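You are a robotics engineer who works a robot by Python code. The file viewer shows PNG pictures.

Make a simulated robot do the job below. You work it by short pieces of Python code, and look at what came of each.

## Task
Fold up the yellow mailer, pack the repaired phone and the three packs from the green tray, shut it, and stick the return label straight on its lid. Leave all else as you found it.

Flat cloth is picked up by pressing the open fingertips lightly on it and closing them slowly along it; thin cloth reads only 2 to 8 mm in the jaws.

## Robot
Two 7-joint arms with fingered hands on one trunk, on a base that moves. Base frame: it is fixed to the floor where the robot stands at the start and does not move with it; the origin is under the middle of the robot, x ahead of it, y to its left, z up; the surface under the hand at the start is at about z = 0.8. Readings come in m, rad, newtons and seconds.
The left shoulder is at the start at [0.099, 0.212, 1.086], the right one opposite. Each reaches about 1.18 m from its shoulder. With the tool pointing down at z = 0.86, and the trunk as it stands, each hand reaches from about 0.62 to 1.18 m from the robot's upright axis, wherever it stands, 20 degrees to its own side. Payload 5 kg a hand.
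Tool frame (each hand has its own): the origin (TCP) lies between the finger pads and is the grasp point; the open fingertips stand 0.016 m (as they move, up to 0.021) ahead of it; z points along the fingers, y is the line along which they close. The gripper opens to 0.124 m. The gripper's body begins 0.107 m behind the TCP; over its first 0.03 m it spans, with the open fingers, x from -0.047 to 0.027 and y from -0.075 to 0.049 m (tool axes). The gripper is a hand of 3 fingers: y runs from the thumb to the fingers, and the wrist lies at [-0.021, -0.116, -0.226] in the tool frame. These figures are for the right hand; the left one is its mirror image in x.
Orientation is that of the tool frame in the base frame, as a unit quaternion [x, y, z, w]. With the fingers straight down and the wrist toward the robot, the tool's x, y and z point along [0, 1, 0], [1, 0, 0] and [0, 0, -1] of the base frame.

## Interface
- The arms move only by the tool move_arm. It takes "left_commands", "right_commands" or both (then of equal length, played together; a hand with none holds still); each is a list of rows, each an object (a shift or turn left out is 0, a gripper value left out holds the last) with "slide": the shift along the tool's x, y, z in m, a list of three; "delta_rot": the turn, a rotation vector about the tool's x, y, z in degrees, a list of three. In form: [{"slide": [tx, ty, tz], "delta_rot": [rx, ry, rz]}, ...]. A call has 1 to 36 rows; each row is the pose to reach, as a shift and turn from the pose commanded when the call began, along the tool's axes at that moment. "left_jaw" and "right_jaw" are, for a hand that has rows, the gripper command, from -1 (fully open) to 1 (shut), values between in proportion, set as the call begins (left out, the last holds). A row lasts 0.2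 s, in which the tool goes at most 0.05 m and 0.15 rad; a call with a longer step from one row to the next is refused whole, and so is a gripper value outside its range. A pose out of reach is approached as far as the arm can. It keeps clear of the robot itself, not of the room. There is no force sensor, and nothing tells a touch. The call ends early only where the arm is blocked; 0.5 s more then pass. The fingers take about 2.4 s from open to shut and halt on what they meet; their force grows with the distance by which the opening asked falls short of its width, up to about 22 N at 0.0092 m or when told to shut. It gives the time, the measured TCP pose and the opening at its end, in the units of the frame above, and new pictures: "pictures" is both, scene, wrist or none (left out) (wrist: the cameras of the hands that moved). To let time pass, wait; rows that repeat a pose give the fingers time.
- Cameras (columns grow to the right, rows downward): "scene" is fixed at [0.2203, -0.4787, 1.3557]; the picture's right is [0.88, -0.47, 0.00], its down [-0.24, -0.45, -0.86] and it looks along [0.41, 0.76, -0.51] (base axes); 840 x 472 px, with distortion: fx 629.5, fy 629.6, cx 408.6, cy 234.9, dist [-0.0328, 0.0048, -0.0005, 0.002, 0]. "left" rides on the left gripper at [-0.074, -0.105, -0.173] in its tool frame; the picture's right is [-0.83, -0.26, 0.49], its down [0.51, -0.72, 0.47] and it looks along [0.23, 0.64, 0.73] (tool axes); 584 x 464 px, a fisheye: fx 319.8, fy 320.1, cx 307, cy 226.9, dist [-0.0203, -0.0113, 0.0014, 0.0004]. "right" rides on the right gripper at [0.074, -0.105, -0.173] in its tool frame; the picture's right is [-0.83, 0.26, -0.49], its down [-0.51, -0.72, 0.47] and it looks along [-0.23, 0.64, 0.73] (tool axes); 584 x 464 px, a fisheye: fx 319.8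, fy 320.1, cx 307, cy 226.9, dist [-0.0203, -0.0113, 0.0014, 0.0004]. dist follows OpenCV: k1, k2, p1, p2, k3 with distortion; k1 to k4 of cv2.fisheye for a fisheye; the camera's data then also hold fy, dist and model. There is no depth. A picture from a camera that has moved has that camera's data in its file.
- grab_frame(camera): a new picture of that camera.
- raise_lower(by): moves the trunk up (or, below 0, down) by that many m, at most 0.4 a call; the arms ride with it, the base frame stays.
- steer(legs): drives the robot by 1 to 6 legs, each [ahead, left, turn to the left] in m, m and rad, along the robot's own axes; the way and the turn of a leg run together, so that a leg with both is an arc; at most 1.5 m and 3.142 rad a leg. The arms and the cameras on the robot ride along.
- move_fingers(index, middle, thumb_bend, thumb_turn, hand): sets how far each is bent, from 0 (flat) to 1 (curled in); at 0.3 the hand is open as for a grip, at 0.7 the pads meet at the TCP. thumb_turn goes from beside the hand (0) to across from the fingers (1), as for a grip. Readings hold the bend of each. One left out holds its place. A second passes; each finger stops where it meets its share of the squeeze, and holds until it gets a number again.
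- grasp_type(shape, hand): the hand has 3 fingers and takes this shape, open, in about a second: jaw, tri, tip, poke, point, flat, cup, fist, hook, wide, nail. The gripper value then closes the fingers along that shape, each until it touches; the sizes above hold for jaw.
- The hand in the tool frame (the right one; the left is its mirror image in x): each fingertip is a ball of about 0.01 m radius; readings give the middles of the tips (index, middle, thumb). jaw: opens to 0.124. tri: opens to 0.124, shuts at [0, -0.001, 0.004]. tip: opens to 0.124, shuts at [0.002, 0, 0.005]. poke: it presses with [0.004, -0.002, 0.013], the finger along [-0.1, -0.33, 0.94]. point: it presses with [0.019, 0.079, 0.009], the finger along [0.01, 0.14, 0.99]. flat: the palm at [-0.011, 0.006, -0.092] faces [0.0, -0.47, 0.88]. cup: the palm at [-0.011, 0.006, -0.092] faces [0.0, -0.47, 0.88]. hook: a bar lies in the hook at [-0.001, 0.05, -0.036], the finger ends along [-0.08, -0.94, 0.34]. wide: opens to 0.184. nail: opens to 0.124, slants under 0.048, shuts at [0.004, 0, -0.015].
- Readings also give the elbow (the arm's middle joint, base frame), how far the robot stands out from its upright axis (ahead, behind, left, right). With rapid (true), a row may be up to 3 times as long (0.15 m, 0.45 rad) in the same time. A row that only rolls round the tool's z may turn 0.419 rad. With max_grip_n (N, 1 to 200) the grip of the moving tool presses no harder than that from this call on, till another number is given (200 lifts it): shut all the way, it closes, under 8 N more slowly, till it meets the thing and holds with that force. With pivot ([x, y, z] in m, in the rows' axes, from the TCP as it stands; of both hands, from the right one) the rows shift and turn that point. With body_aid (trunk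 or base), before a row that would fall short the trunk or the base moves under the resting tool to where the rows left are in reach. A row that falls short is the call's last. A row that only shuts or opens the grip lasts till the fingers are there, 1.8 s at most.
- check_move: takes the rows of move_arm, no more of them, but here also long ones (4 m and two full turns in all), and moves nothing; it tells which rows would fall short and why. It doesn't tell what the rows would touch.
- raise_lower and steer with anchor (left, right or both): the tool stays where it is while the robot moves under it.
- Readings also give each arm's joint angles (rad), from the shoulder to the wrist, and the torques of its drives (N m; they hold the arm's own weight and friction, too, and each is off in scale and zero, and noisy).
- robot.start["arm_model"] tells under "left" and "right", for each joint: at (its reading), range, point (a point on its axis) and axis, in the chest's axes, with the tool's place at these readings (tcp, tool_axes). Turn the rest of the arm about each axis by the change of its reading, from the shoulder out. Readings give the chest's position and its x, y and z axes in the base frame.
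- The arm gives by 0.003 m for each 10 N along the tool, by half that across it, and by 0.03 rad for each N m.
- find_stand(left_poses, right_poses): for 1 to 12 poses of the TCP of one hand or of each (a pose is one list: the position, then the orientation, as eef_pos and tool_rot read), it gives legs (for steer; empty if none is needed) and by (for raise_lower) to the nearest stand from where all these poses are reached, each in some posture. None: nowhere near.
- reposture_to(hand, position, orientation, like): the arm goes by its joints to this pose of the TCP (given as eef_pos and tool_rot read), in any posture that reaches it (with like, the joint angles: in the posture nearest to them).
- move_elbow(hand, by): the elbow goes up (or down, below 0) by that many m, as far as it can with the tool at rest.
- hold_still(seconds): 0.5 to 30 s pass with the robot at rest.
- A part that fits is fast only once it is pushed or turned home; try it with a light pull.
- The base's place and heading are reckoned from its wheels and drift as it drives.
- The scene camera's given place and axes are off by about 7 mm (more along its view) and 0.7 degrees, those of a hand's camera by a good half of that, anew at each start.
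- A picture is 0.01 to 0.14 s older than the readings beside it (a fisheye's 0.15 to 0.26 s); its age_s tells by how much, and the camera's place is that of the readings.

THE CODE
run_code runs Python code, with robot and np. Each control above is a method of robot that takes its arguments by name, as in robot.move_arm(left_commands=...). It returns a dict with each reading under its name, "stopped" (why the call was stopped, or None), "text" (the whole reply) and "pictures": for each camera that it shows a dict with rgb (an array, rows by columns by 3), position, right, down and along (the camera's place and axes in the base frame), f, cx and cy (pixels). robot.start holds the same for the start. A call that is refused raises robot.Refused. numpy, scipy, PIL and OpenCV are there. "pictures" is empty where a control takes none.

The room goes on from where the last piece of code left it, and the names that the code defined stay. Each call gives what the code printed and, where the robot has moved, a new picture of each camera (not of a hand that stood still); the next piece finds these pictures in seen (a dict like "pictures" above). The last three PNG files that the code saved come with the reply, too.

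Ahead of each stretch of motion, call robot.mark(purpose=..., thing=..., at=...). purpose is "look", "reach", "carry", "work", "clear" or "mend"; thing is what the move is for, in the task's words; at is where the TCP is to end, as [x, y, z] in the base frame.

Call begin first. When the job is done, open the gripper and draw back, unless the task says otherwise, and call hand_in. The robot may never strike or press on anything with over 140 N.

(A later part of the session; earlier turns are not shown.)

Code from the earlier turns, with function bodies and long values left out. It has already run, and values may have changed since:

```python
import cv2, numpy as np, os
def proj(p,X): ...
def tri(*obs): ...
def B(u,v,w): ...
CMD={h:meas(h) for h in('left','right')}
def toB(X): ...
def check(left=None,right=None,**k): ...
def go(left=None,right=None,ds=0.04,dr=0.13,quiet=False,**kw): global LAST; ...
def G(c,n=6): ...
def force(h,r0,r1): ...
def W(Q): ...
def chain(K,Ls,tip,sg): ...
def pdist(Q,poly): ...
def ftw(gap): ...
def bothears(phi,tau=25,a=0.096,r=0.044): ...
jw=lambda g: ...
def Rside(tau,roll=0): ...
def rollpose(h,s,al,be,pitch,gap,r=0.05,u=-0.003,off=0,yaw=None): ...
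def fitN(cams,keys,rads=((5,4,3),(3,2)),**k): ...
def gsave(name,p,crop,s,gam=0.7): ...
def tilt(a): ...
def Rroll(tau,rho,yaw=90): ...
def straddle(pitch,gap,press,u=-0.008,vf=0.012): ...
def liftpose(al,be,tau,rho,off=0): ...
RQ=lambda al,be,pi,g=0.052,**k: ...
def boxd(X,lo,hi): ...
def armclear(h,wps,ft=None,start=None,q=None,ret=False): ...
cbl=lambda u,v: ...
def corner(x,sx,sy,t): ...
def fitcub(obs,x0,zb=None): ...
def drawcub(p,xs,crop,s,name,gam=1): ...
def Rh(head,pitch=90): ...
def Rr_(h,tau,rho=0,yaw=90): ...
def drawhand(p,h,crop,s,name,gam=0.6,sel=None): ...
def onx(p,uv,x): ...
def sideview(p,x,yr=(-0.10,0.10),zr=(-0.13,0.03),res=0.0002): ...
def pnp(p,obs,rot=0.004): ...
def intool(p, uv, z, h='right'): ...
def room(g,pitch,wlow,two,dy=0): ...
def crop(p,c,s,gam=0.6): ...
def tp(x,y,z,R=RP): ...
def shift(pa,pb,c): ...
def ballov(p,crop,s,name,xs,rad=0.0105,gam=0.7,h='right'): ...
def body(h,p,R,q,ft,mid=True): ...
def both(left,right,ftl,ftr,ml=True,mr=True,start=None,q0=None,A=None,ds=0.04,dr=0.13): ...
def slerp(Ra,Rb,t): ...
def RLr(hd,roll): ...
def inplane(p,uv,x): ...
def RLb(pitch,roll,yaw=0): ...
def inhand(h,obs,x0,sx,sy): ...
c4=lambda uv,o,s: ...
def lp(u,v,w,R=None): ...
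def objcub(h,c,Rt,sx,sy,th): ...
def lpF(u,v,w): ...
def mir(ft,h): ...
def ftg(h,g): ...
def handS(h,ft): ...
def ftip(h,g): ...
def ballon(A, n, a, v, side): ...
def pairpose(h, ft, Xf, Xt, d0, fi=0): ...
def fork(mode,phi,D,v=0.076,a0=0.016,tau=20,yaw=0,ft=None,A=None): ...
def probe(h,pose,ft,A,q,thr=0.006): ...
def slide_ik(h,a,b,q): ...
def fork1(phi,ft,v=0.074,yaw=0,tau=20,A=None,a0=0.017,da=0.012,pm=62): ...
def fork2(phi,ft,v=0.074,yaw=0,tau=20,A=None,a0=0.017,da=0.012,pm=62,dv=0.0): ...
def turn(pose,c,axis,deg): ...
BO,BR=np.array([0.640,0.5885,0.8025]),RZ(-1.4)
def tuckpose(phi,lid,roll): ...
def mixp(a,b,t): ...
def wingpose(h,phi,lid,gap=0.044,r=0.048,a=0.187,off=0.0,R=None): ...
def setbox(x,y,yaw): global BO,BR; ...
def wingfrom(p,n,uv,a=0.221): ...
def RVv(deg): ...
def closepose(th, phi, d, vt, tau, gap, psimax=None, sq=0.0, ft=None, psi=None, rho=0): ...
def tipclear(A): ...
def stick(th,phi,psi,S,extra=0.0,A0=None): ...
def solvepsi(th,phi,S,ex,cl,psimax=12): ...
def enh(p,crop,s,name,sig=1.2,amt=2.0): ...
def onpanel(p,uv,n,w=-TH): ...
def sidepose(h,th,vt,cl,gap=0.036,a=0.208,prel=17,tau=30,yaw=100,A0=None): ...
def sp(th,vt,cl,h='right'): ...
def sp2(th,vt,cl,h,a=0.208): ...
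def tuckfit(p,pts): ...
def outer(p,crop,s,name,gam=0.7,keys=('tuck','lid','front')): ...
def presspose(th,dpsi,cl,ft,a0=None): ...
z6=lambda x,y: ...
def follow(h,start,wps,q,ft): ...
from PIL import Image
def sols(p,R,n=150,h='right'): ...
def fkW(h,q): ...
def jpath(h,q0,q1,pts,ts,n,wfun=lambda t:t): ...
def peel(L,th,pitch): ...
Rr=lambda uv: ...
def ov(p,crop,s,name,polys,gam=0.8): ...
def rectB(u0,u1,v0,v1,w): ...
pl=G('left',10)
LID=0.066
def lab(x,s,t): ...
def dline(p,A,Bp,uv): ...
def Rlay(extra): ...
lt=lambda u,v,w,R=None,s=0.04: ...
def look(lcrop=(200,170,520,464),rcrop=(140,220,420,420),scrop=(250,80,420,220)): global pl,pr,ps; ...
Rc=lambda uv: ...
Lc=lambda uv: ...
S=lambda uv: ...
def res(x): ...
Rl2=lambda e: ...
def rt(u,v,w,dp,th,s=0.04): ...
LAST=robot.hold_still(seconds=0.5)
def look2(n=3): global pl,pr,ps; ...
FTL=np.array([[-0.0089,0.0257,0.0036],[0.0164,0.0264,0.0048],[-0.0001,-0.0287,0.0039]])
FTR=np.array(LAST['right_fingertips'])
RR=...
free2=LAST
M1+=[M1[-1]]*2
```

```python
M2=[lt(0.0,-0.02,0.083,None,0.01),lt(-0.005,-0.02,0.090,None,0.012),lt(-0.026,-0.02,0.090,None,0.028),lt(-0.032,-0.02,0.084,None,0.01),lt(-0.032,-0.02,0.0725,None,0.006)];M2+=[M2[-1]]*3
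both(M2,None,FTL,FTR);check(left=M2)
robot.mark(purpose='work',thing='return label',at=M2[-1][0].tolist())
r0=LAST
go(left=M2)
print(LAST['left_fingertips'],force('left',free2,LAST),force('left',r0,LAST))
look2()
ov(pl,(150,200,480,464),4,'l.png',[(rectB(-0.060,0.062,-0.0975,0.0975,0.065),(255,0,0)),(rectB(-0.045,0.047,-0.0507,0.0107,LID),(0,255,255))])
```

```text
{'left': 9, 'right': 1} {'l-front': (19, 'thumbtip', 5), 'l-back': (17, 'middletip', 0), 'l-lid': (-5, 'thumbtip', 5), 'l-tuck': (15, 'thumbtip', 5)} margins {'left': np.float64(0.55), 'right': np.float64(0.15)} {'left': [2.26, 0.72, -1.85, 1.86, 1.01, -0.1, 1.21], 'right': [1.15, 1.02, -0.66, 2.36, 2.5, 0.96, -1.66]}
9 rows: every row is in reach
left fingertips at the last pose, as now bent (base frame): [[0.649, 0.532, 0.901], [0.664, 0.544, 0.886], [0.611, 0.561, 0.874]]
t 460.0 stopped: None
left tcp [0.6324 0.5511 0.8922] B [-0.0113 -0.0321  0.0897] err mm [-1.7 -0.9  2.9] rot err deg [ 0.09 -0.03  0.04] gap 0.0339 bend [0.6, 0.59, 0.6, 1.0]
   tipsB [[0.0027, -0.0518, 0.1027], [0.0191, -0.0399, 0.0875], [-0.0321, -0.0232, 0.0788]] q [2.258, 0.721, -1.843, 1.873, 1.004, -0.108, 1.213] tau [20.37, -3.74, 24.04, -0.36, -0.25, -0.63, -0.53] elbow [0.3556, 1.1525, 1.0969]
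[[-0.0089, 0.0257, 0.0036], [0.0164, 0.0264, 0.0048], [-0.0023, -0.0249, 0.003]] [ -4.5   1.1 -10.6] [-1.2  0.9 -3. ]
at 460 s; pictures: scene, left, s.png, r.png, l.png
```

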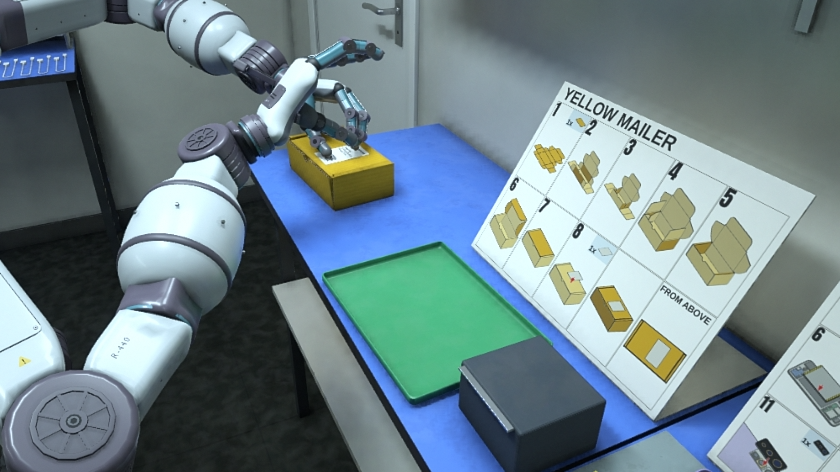

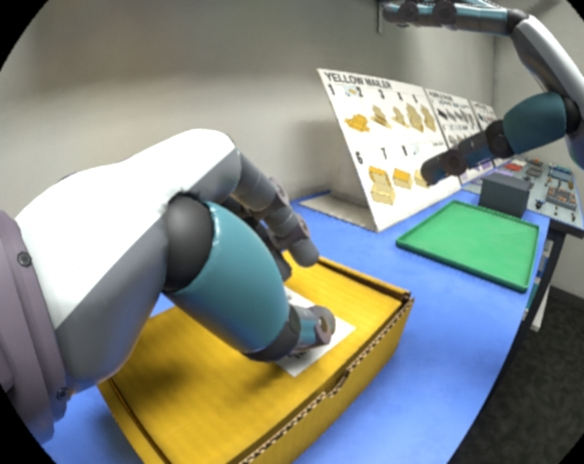

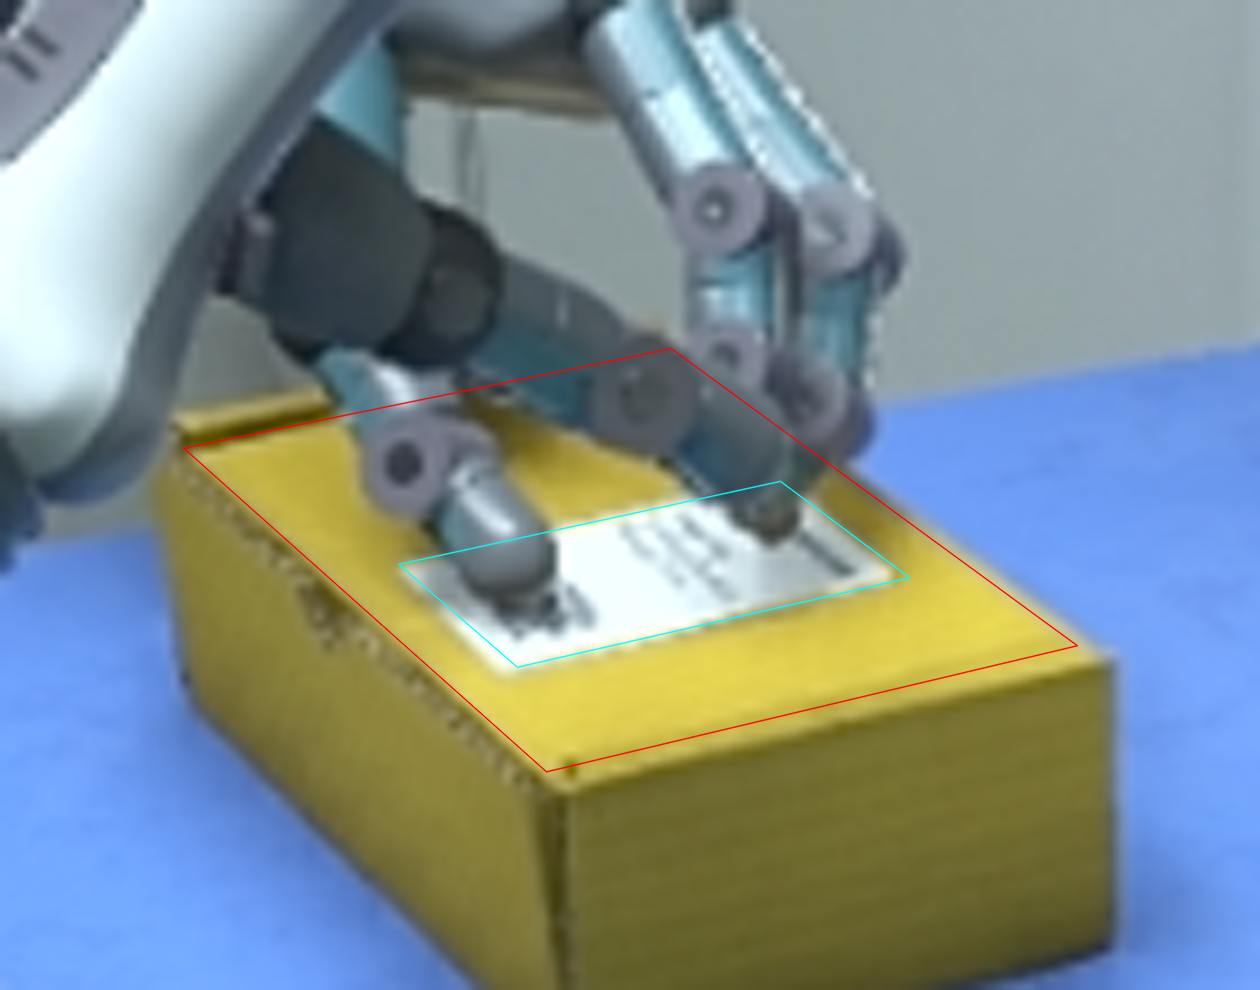

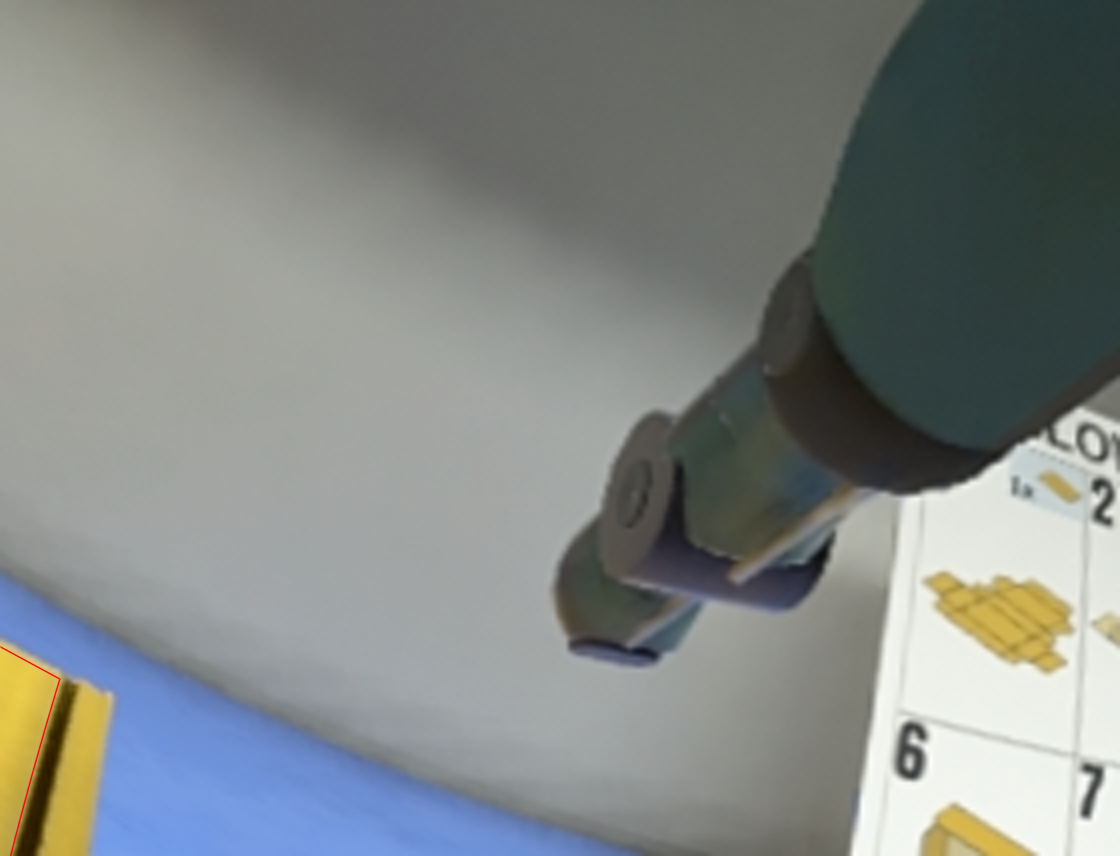

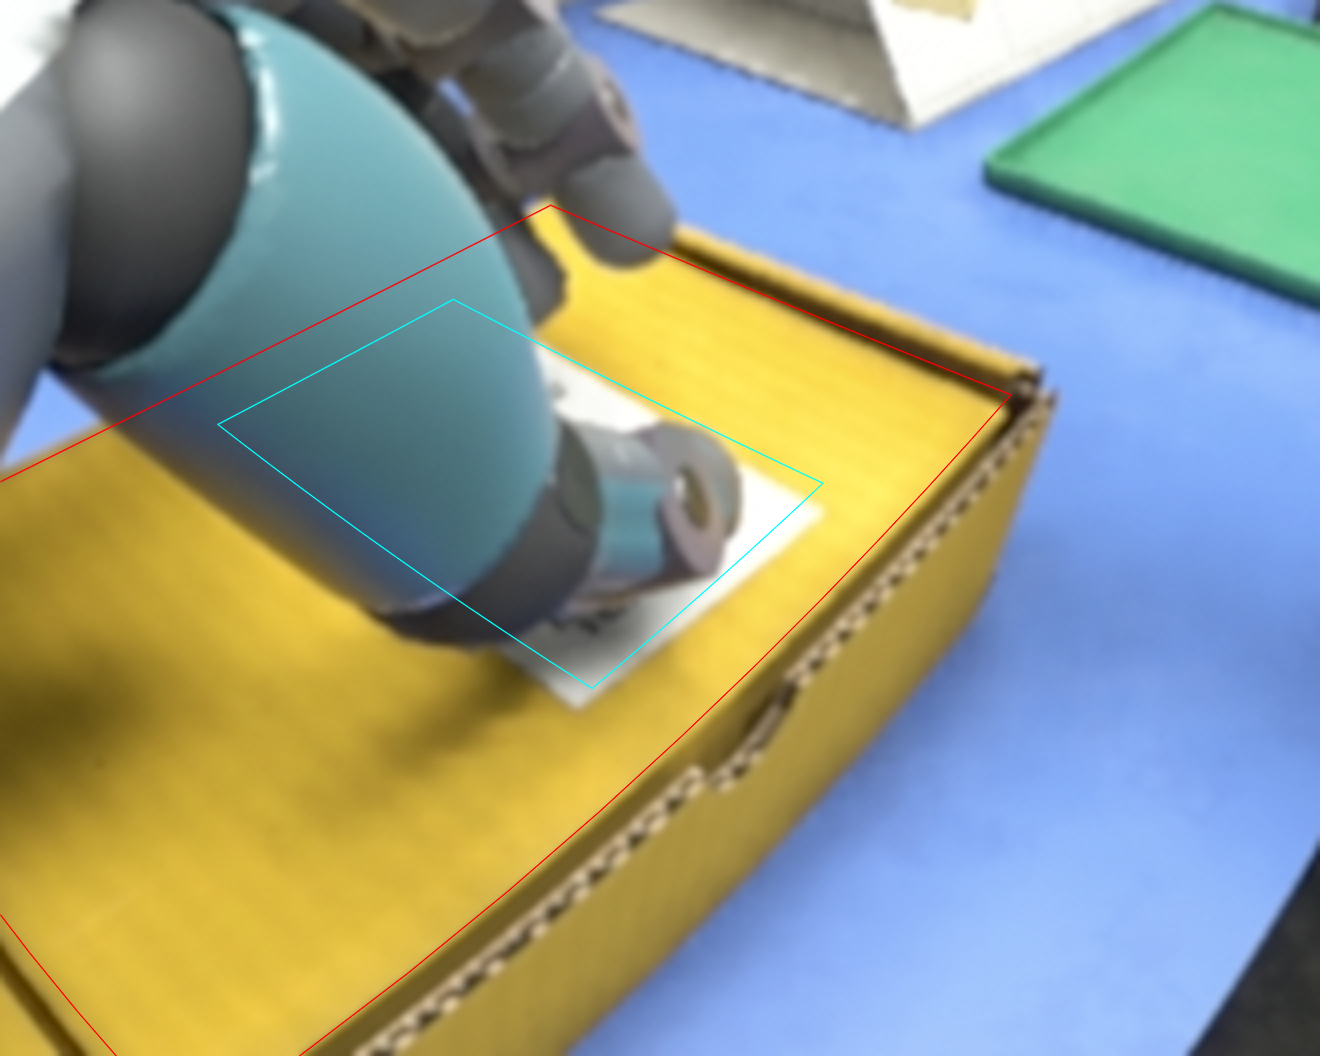

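```python
Rv=Rr_('left',40,38,98)
M3=[lt(-0.032,-0.02,0.084,None,0.012),lt(-0.028,-0.012,0.105,None,0.025),lt(0.0,0.04,0.135,None,0.035),lt(0.025,0.10,0.150,Rv,0.035)]
both(M3,None,FTL,FTR);check(left=M3)
robot.mark(purpose='clear',thing='yellow mailer',at=M3[-1][0].tolist())
go(left=M3)
ps=G('scene',10);pl=G('left',10);pr=G('right',8)
enh(ps,(270,110,420,220),9,'s.png');enh(pl,(270,240,530,464),5,'l.png');gsave('r.png',pr,(0,290,200,464),6)
```

```text
{'left': 6, 'right': 1} {'l-front': (26, 'thumbtip', 0), 'l-lid': (7, 'thumbtip', 0), 'l-tuck': (22, 'thumbtip', 0)} margins {'left': np.float64(0.07), 'right': np.float64(0.15)} {'left': [2.76, 0.65, -2.5, 1.7, 1.01, 0.53, 1.48], 'right': [1.15, 1.02, -0.66, 2.36, 2.5, 0.96, -1.66]}
6 rows: every row is in reach
left fingertips at the last pose, as now bent (base frame): [[0.698, 0.654, 0.983], [0.714, 0.664, 0.967], [0.664, 0.682, 0.955]]
t 461.9 stopped: None
left tcp [0.6851 0.6708 0.9683] B [0.0462 0.0854 0.1658] err mm [ 0.  -3.2 -0.2] rot err deg [ 0.23 -0.12  0.09] gap 0.0353 bend [0.6, 0.59, 0.58, 1.0]
   tipsB [[0.0584, 0.066, 0.1809], [0.076, 0.0754, 0.1653], [0.026, 0.0971, 0.1504]] q [2.66, 0.733, -2.33, 1.709, 0.784, 0.429, 1.625] tau [27.06, -7.42, 28.56, -4.62, 0.76, 1.09, -0.05] elbow [0.3193, 1.1601, 1.2309]
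at 462 s; pictures: scene, left, s.png, l.png, r.png
```

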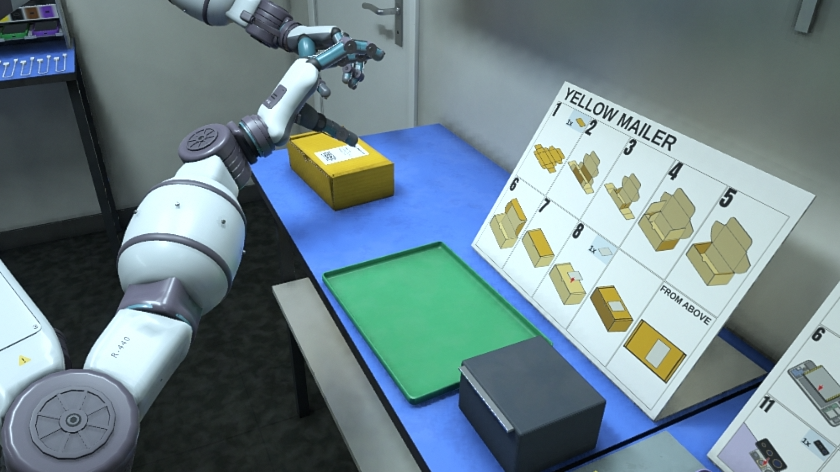

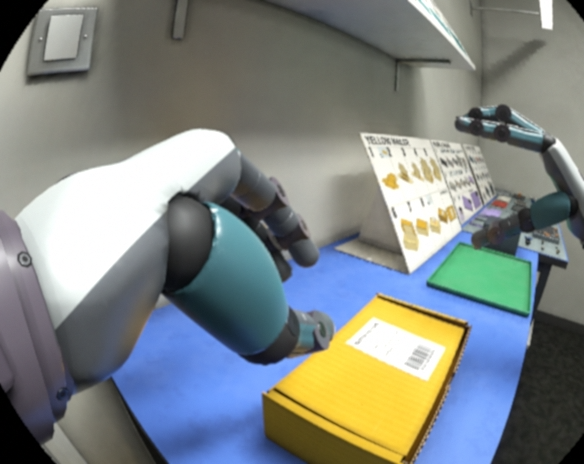

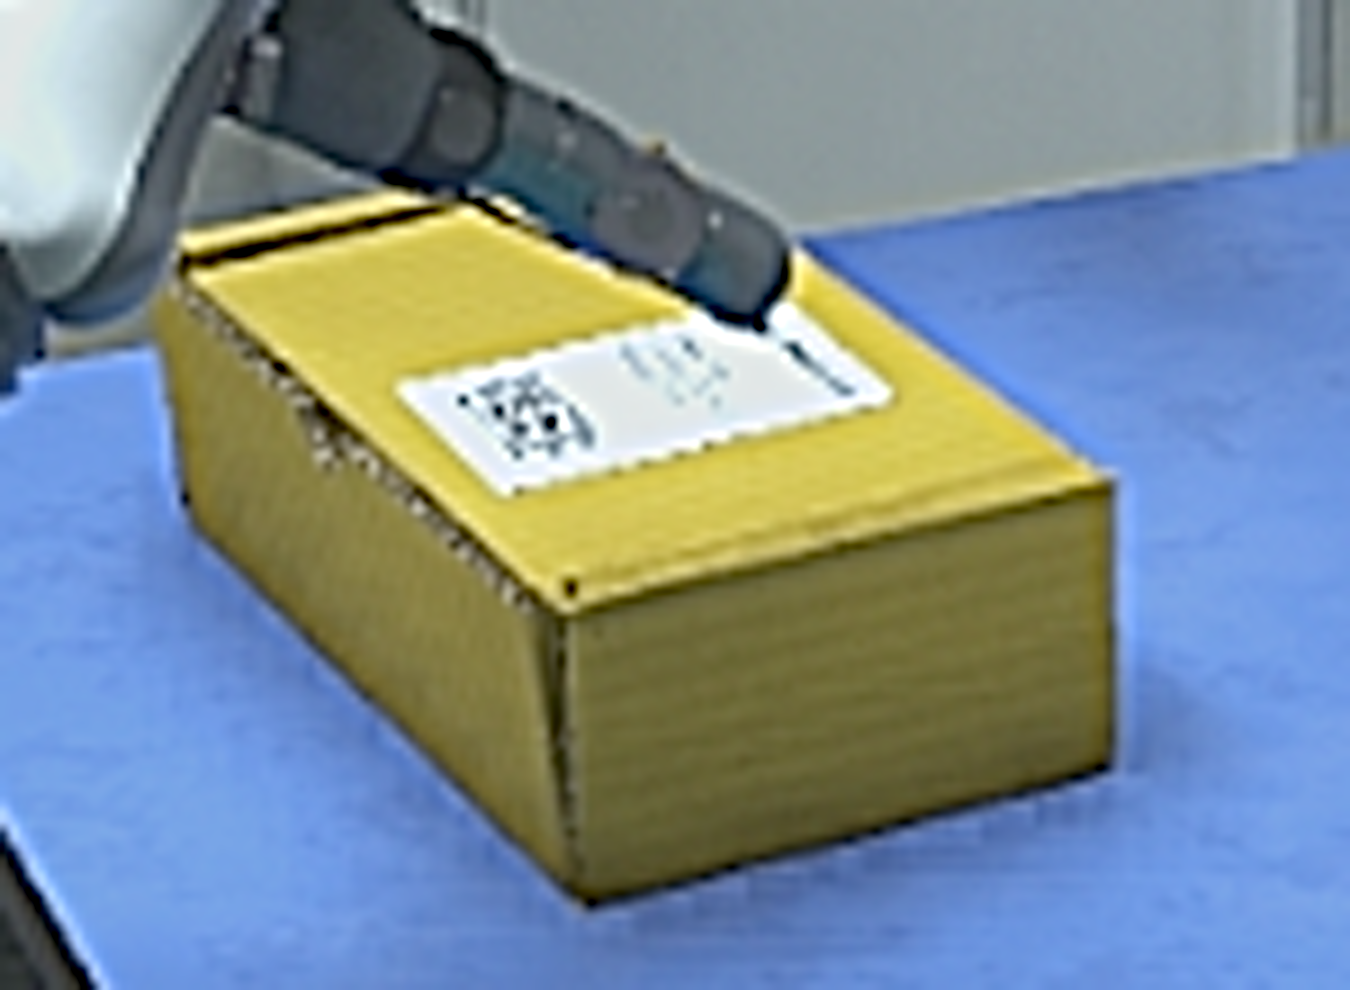

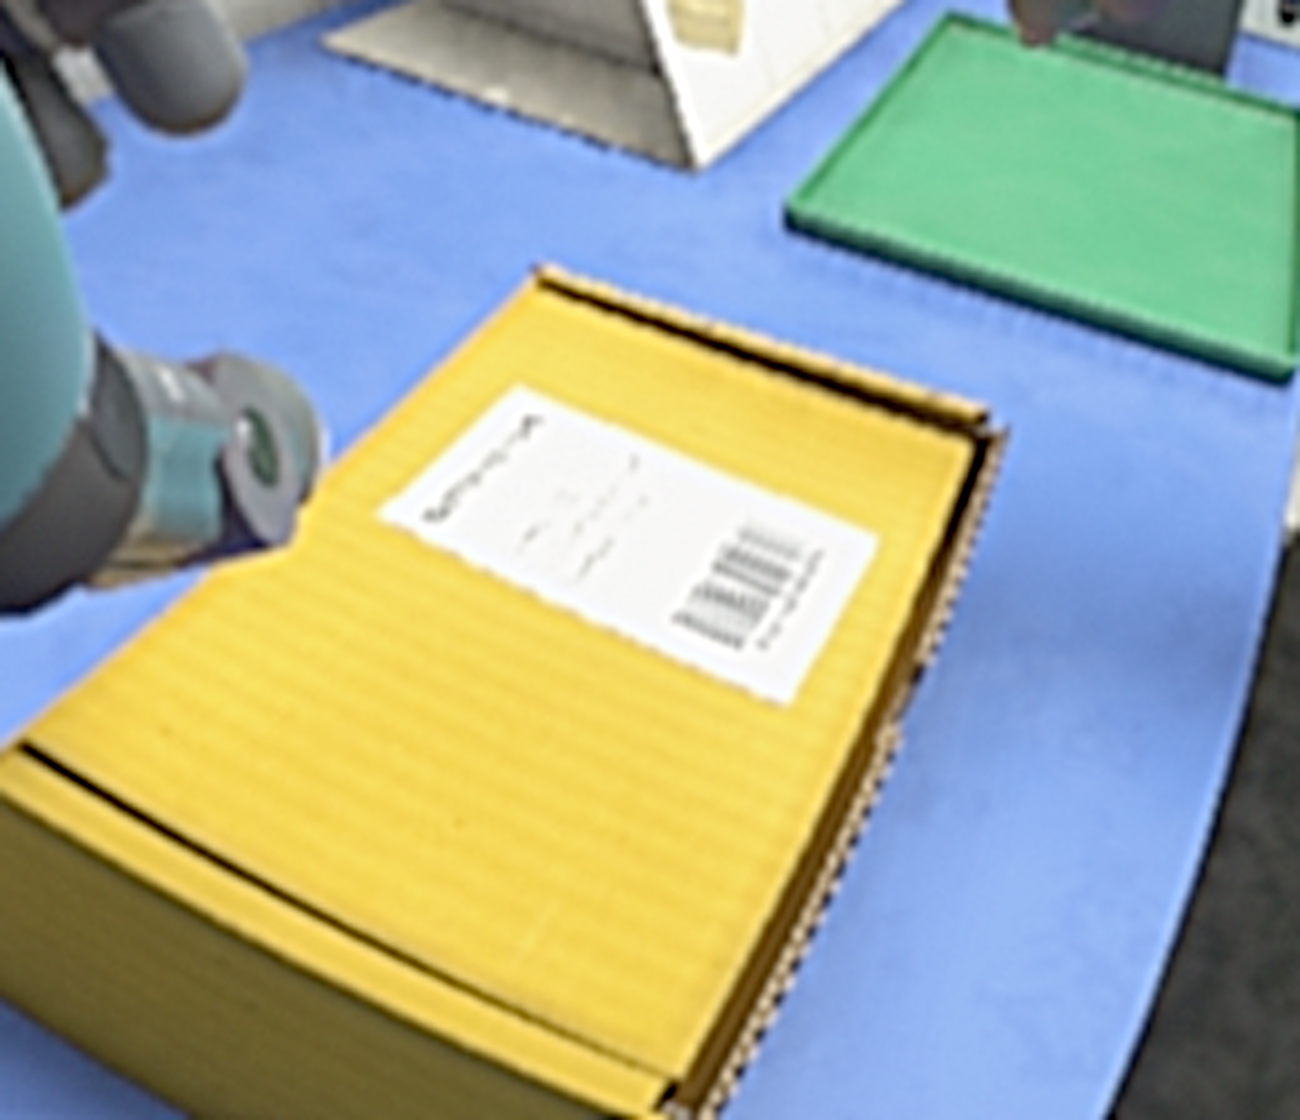

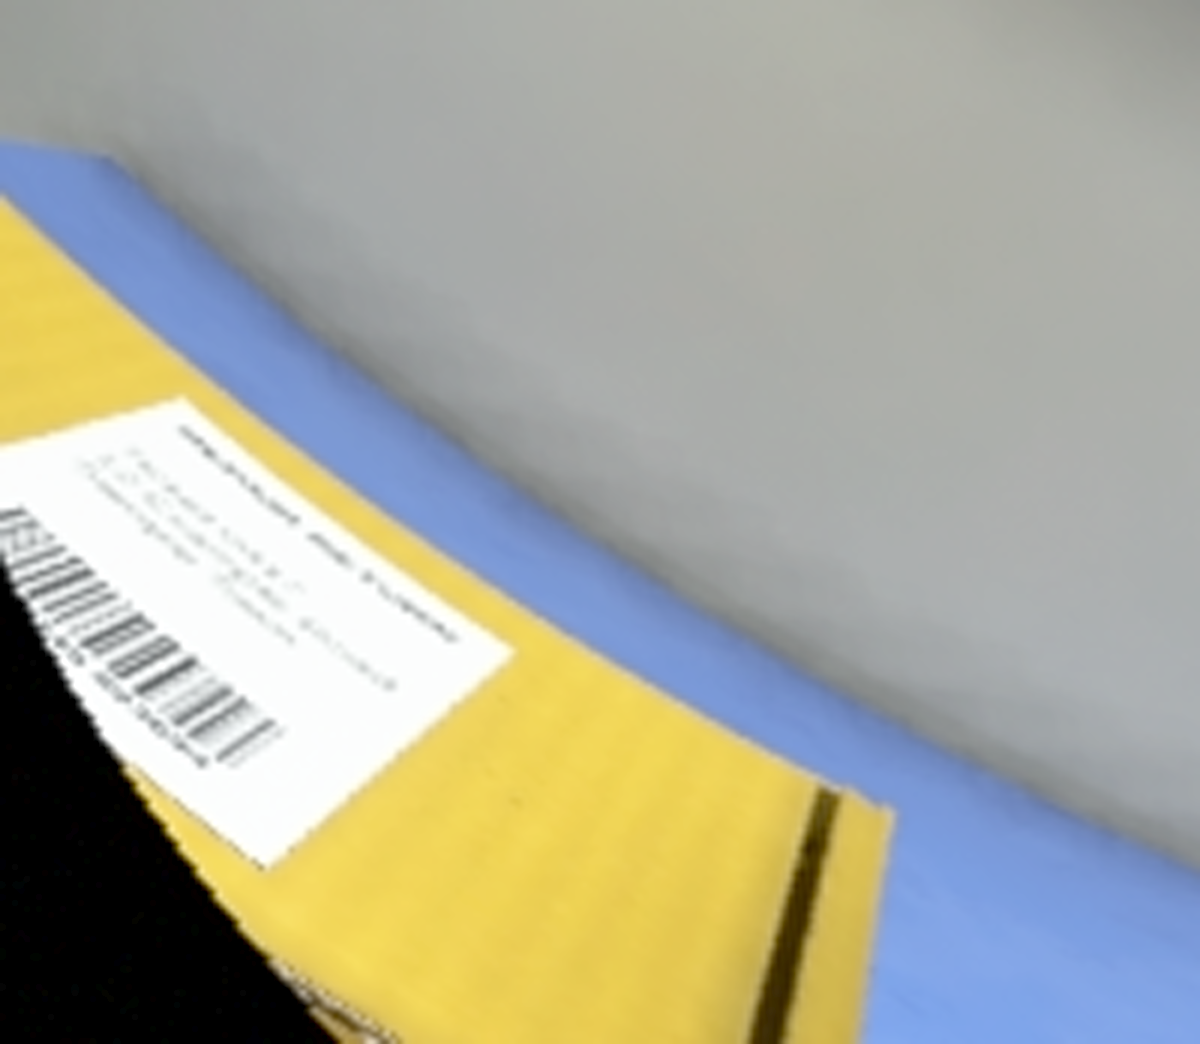

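```python
Lc=lambda uv:np.array(uv,float)/5-0.5+[270,240];S=lambda uv:np.array(uv,float)/9-0.5+[270,110];Rc=lambda uv:np.array(uv,float)/6-0.5+[0,290]
for n,o in [('labNL',[(pl,Lc((790,707))),(ps,S((393,383)))]),('labNR',[(pl,Lc((880,541))),(ps,S((503,497))),(pr,Rc((267,868)))]),('labFR',[(pl,Lc((520,383))),(ps,S((895,399))),(pr,Rc((516,652)))]),('labFL',[(pl,Lc((374,517))),(pr,Rc((183,396)))]),('wallTR',[(pl,Lc((1006,430))),(ps,S((537,612)))]),('sideTR',[(pl,Lc((990,408))),(ps,S((570,612)))]),('lidFR',[(pl,Lc((972,438))),(ps,S((565,592)))])]:
    X,e=tri(*o);print(n,toB(X).round(4),e)
def rectify(p,name,wf=0.0625,wb=0.0665,s=5000):
    v,u=np.meshgrid(np.arange(0.12,-0.12,-1/s),np.arange(0.08,-0.085,-1/s));w=wf+(u+0.06)/0.12*(wb-wf)
    uv=proj(p,W(np.c_[u.ravel(),v.ravel(),w.ravel()])).reshape(u.shape+(2,)).astype(np.float32)
    im=cv2.remap(np.asarray(p['rgb'],np.float32),uv[...,0],uv[...,1],cv2.INTER_CUBIC).clip(0,255).astype(np.uint8);Image.fromarray(im).save(name);return im,u,v
im,u,v=rectify(pl,'top.png')
m=((im[...,2]>170)&(im[...,0]>200)&(np.abs(u)<0.056)&(v<0.03)&(v>-0.07)).astype(np.uint8)
cn=max(cv2.findContours(m,cv2.RETR_EXTERNAL,cv2.CHAIN_APPROX_NONE)[0],key=cv2.contourArea);print(cv2.minAreaRect(cn))
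ps_new=ps
a=enh(ps,(315,160,350,215),22,'corner.png')
```

```text
labNL [-0.0459  0.0133  0.0651] [array([-0.6, -0.6]), array([-0.3,  0.2])]
labNR [-0.0482 -0.0492  0.0629] [array([-0.4, -0.8]), array([-0.3,  0.4]), array([-0.6, -0.7])]
labFR [ 0.0418 -0.054   0.0671] [array([-0. ,  0.1]), array([-0. ,  0.4]), array([ 0.2, -1. ])]
labFL [0.0456 0.0071 0.0662] [array([-0. , -0.3]), array([-0.3,  0.1])]
wallTR [-0.0669 -0.1054  0.0648] [array([-0.8, -0.7]), array([-0.7,  0.3])]
sideTR [-0.0617 -0.1109  0.066 ] [array([-0.5, -0.5]), array([-0.4,  0.2])]
lidFR [-0.0586 -0.0991  0.0642] [array([-1.2, -1.2]), array([-1. ,  0.5])]
((707.7061767578125, 408.02484130859375), (310.7646179199219, 460.67889404296875), 3.1150646209716797)
at 462 s; pictures: top.png, corner.png
```

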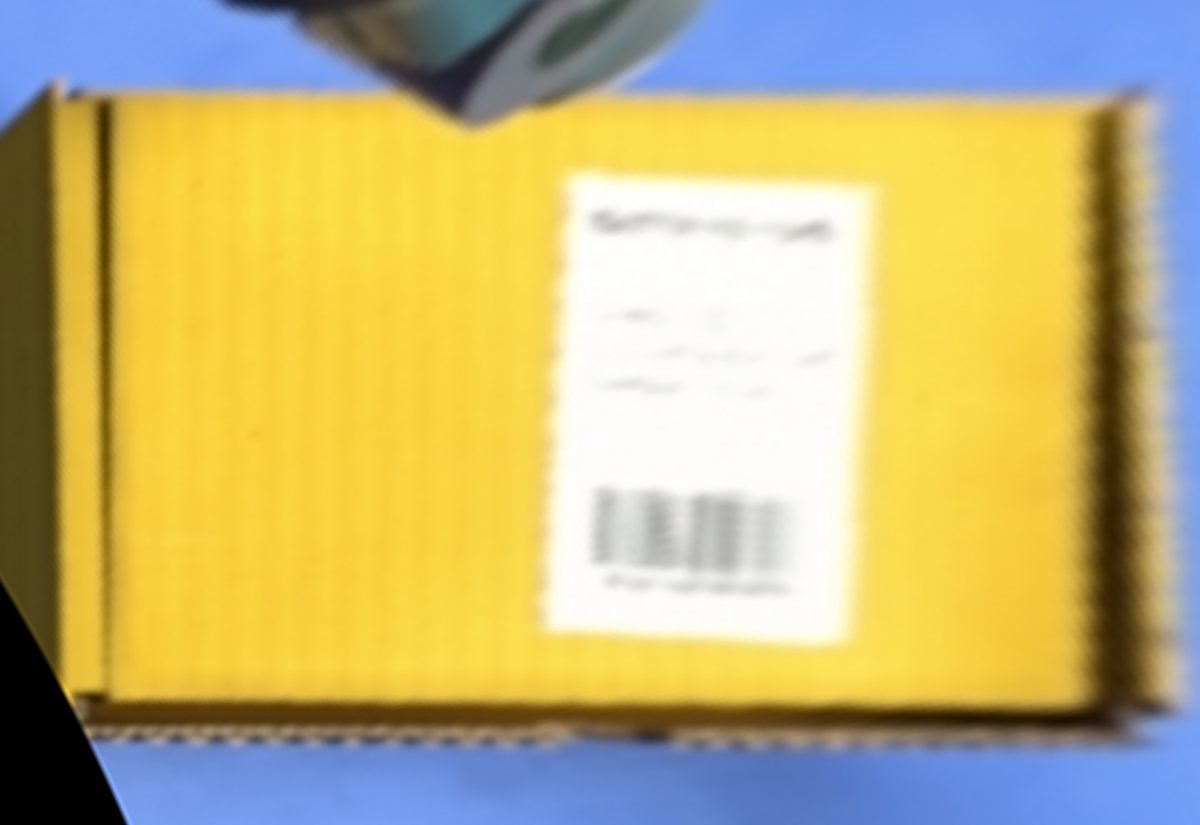

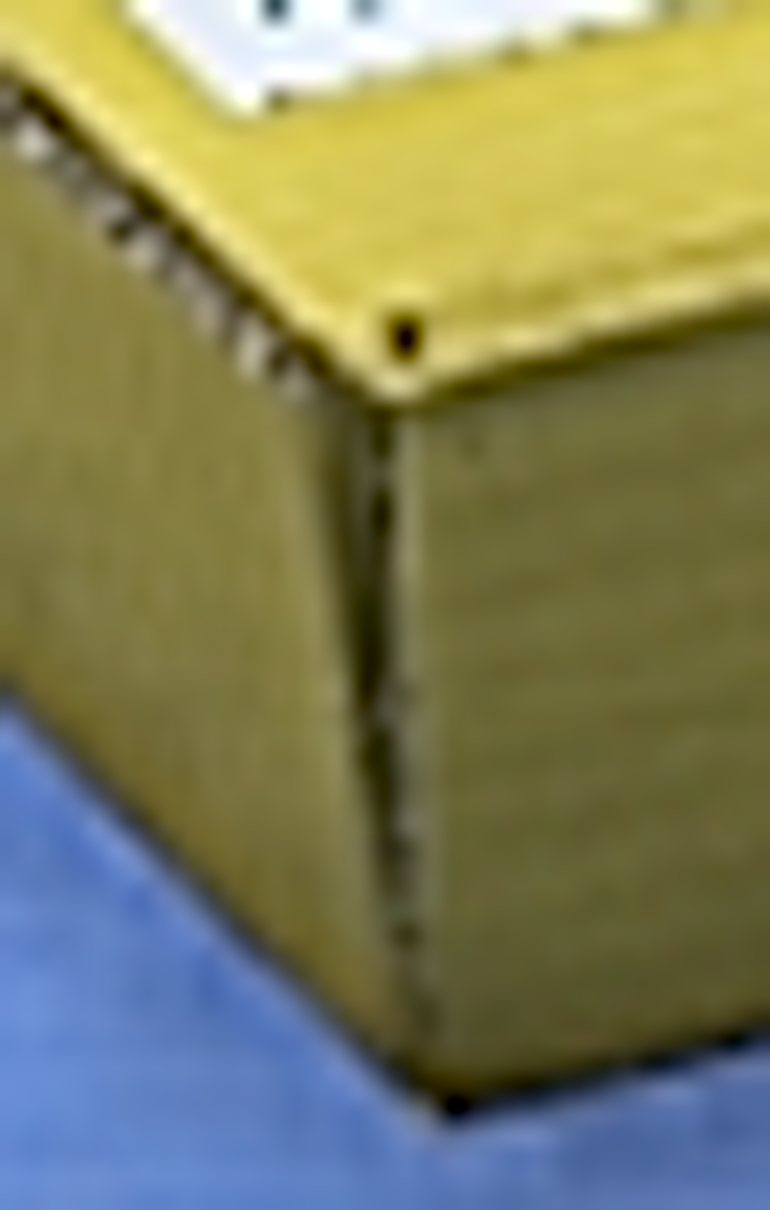

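```python
cp=np.array(LAST['chest position']);cR=np.array(LAST['chest axes']).T
LB=[(B(0.01,0.21,0.215),Rr_('left',32,32,92),0.035)]
RB=[(B(-0.035,-0.24,0.27),Rh(2,8),0.025)]
both(LB,RB,ftg('left',0.12),FTR);check(left=LB,right=RB)
```

```text
{'left': 4, 'right': 4} {} margins {'left': np.float64(0.11), 'right': np.float64(0.16)} {'left': [2.84, 1.0, -2.46, 1.86, 0.79, 0.42, 1.74], 'right': [1.01, 1.2, -0.49, 2.32, 2.31, 0.86, -1.35]}
4 rows: every row is in reach
left fingertips at the last pose, as now bent (base frame): [[0.661, 0.778, 1.033], [0.674, 0.789, 1.014], [0.62, 0.797, 1.002]]
right fingertips at the last pose, as now bent (base frame): [[0.631, 0.352, 1.14], [0.632, 0.327, 1.143], [0.609, 0.342, 1.001]]
at 462 s; pictures: scene
```

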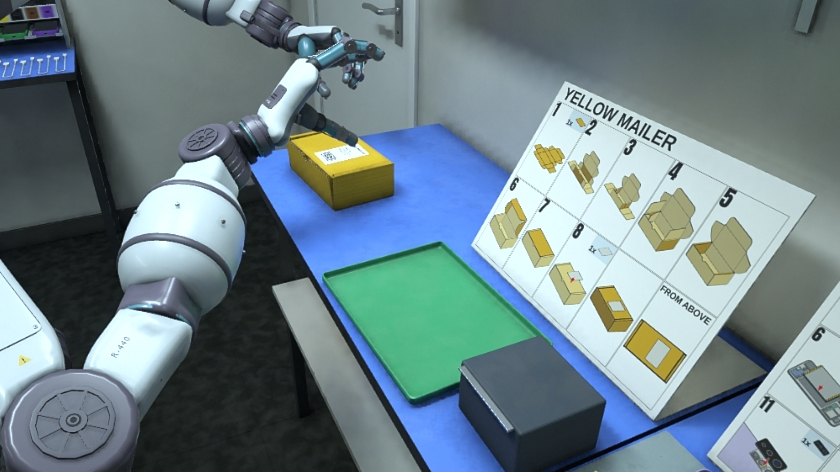

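```python
robot.mark(purpose='clear',thing='yellow mailer',at=LB[-1][0].tolist())
go(left=LB,right=RB,left_jaw=jw(0.11))
ps=G('scene',6);pl=G('left',6)
enh(pl,(300,230,540,464),5,'l.png')
```

```text
t 463.2 stopped: None
left tcp [0.6402 0.7916 1.0144] B [0.0062 0.2079 0.2119] err mm [-3.7 -2.3 -3.1] rot err deg [-0.16 -0.04  0.07] gap 0.1021 bend [0.37, 0.37, 0.37, 0.99]
   tipsB [[0.0519, 0.1821, 0.2426], [0.0651, 0.1919, 0.2248], [-0.046, 0.2228, 0.1818]] q [2.628, 1.103, -2.162, 1.878, 0.389, 0.33, 2.054] tau [21.74, -10.87, 30.74, -1.92, 0.73, 0.67, 0.0] elbow [0.2019, 1.2756, 1.171]
right tcp [0.6164 0.3432 1.0732] B [-0.0356 -0.2392  0.2707] err mm [-0.6  0.8  0.7] rot err deg [-0.11  0.26 -0.27] gap 0.1211 bend [0.31, 0.3, 0.31, 0.97]
   tipsB [[-0.0207, -0.2308, 0.3386], [-0.0204, -0.2552, 0.3422], [-0.0442, -0.2388, 0.1988]] q [1.007, 1.208, -0.487, 2.33, 2.32, 0.866, -1.356] tau [21.23, 26.78, 13.77, 3.57, -0.68, 0.16, -0.11] elbow [0.0768, -0.0062, 0.9277]
at 463 s; pictures: scene, right, left, l.png
```

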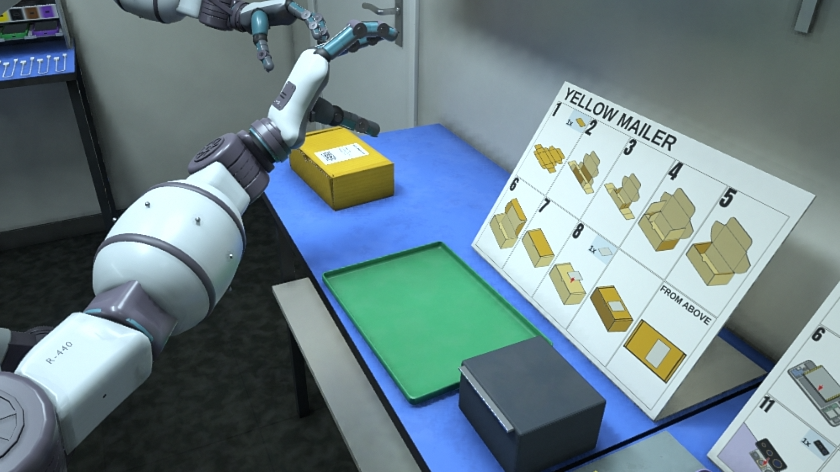

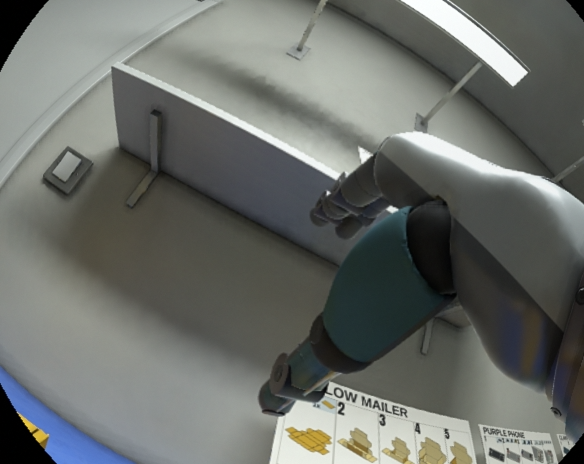

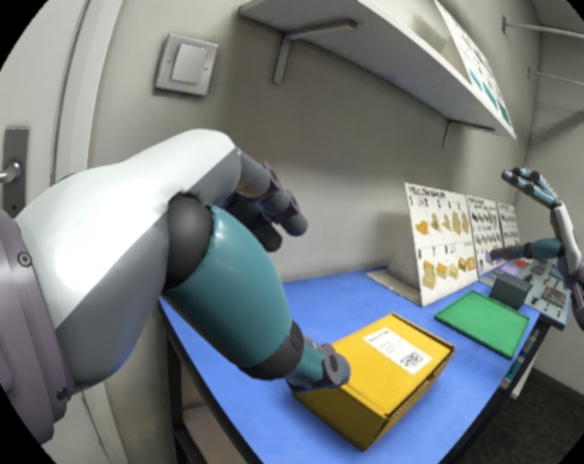

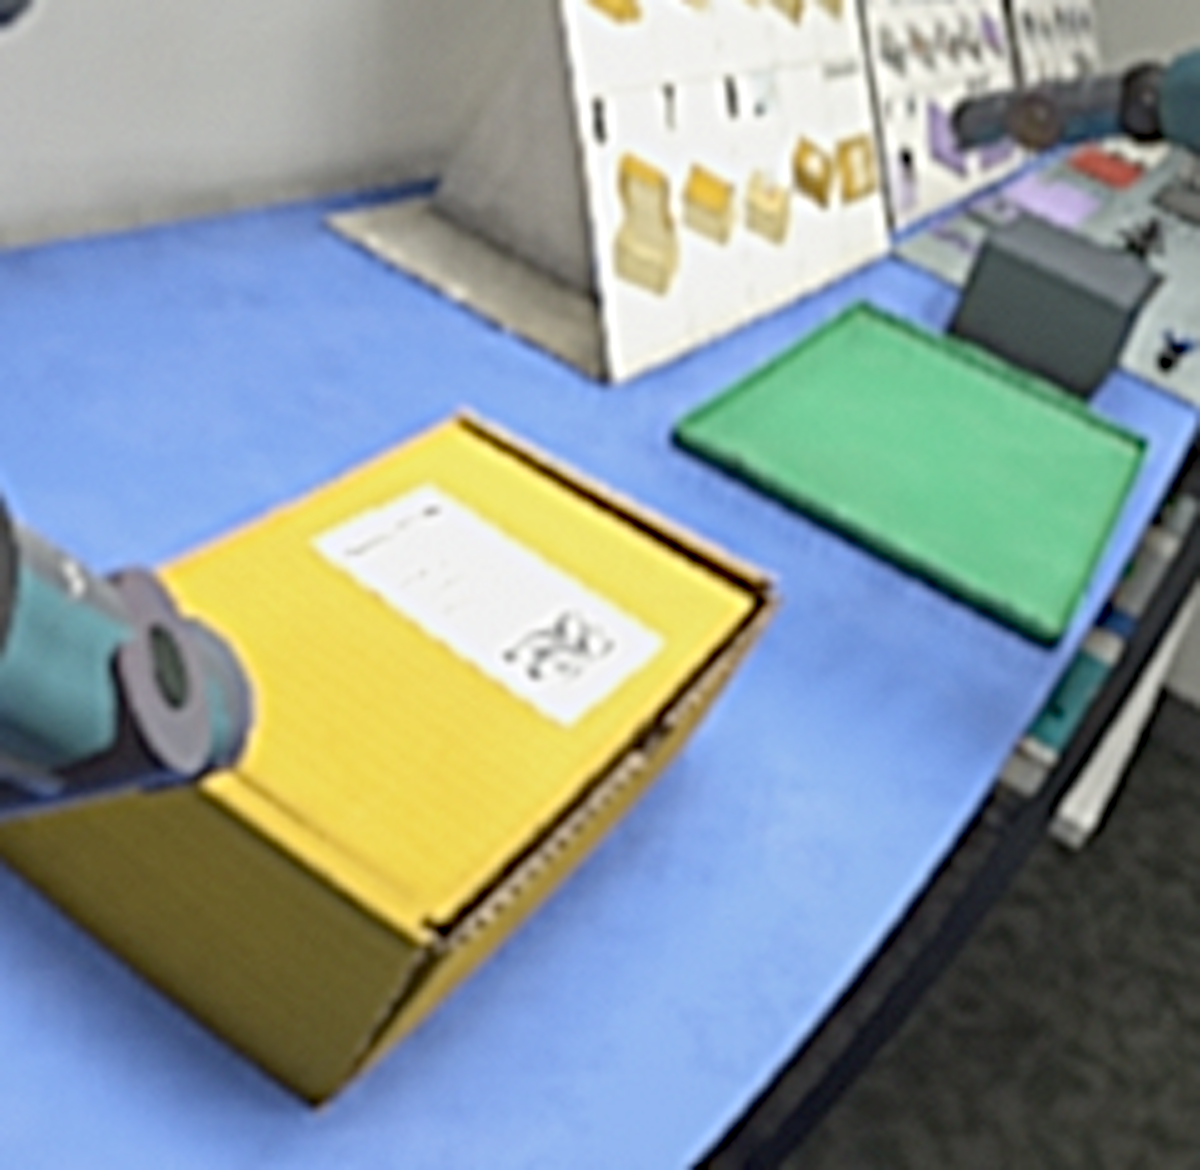

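Request:
hand_in()

```text
Handed in.
```

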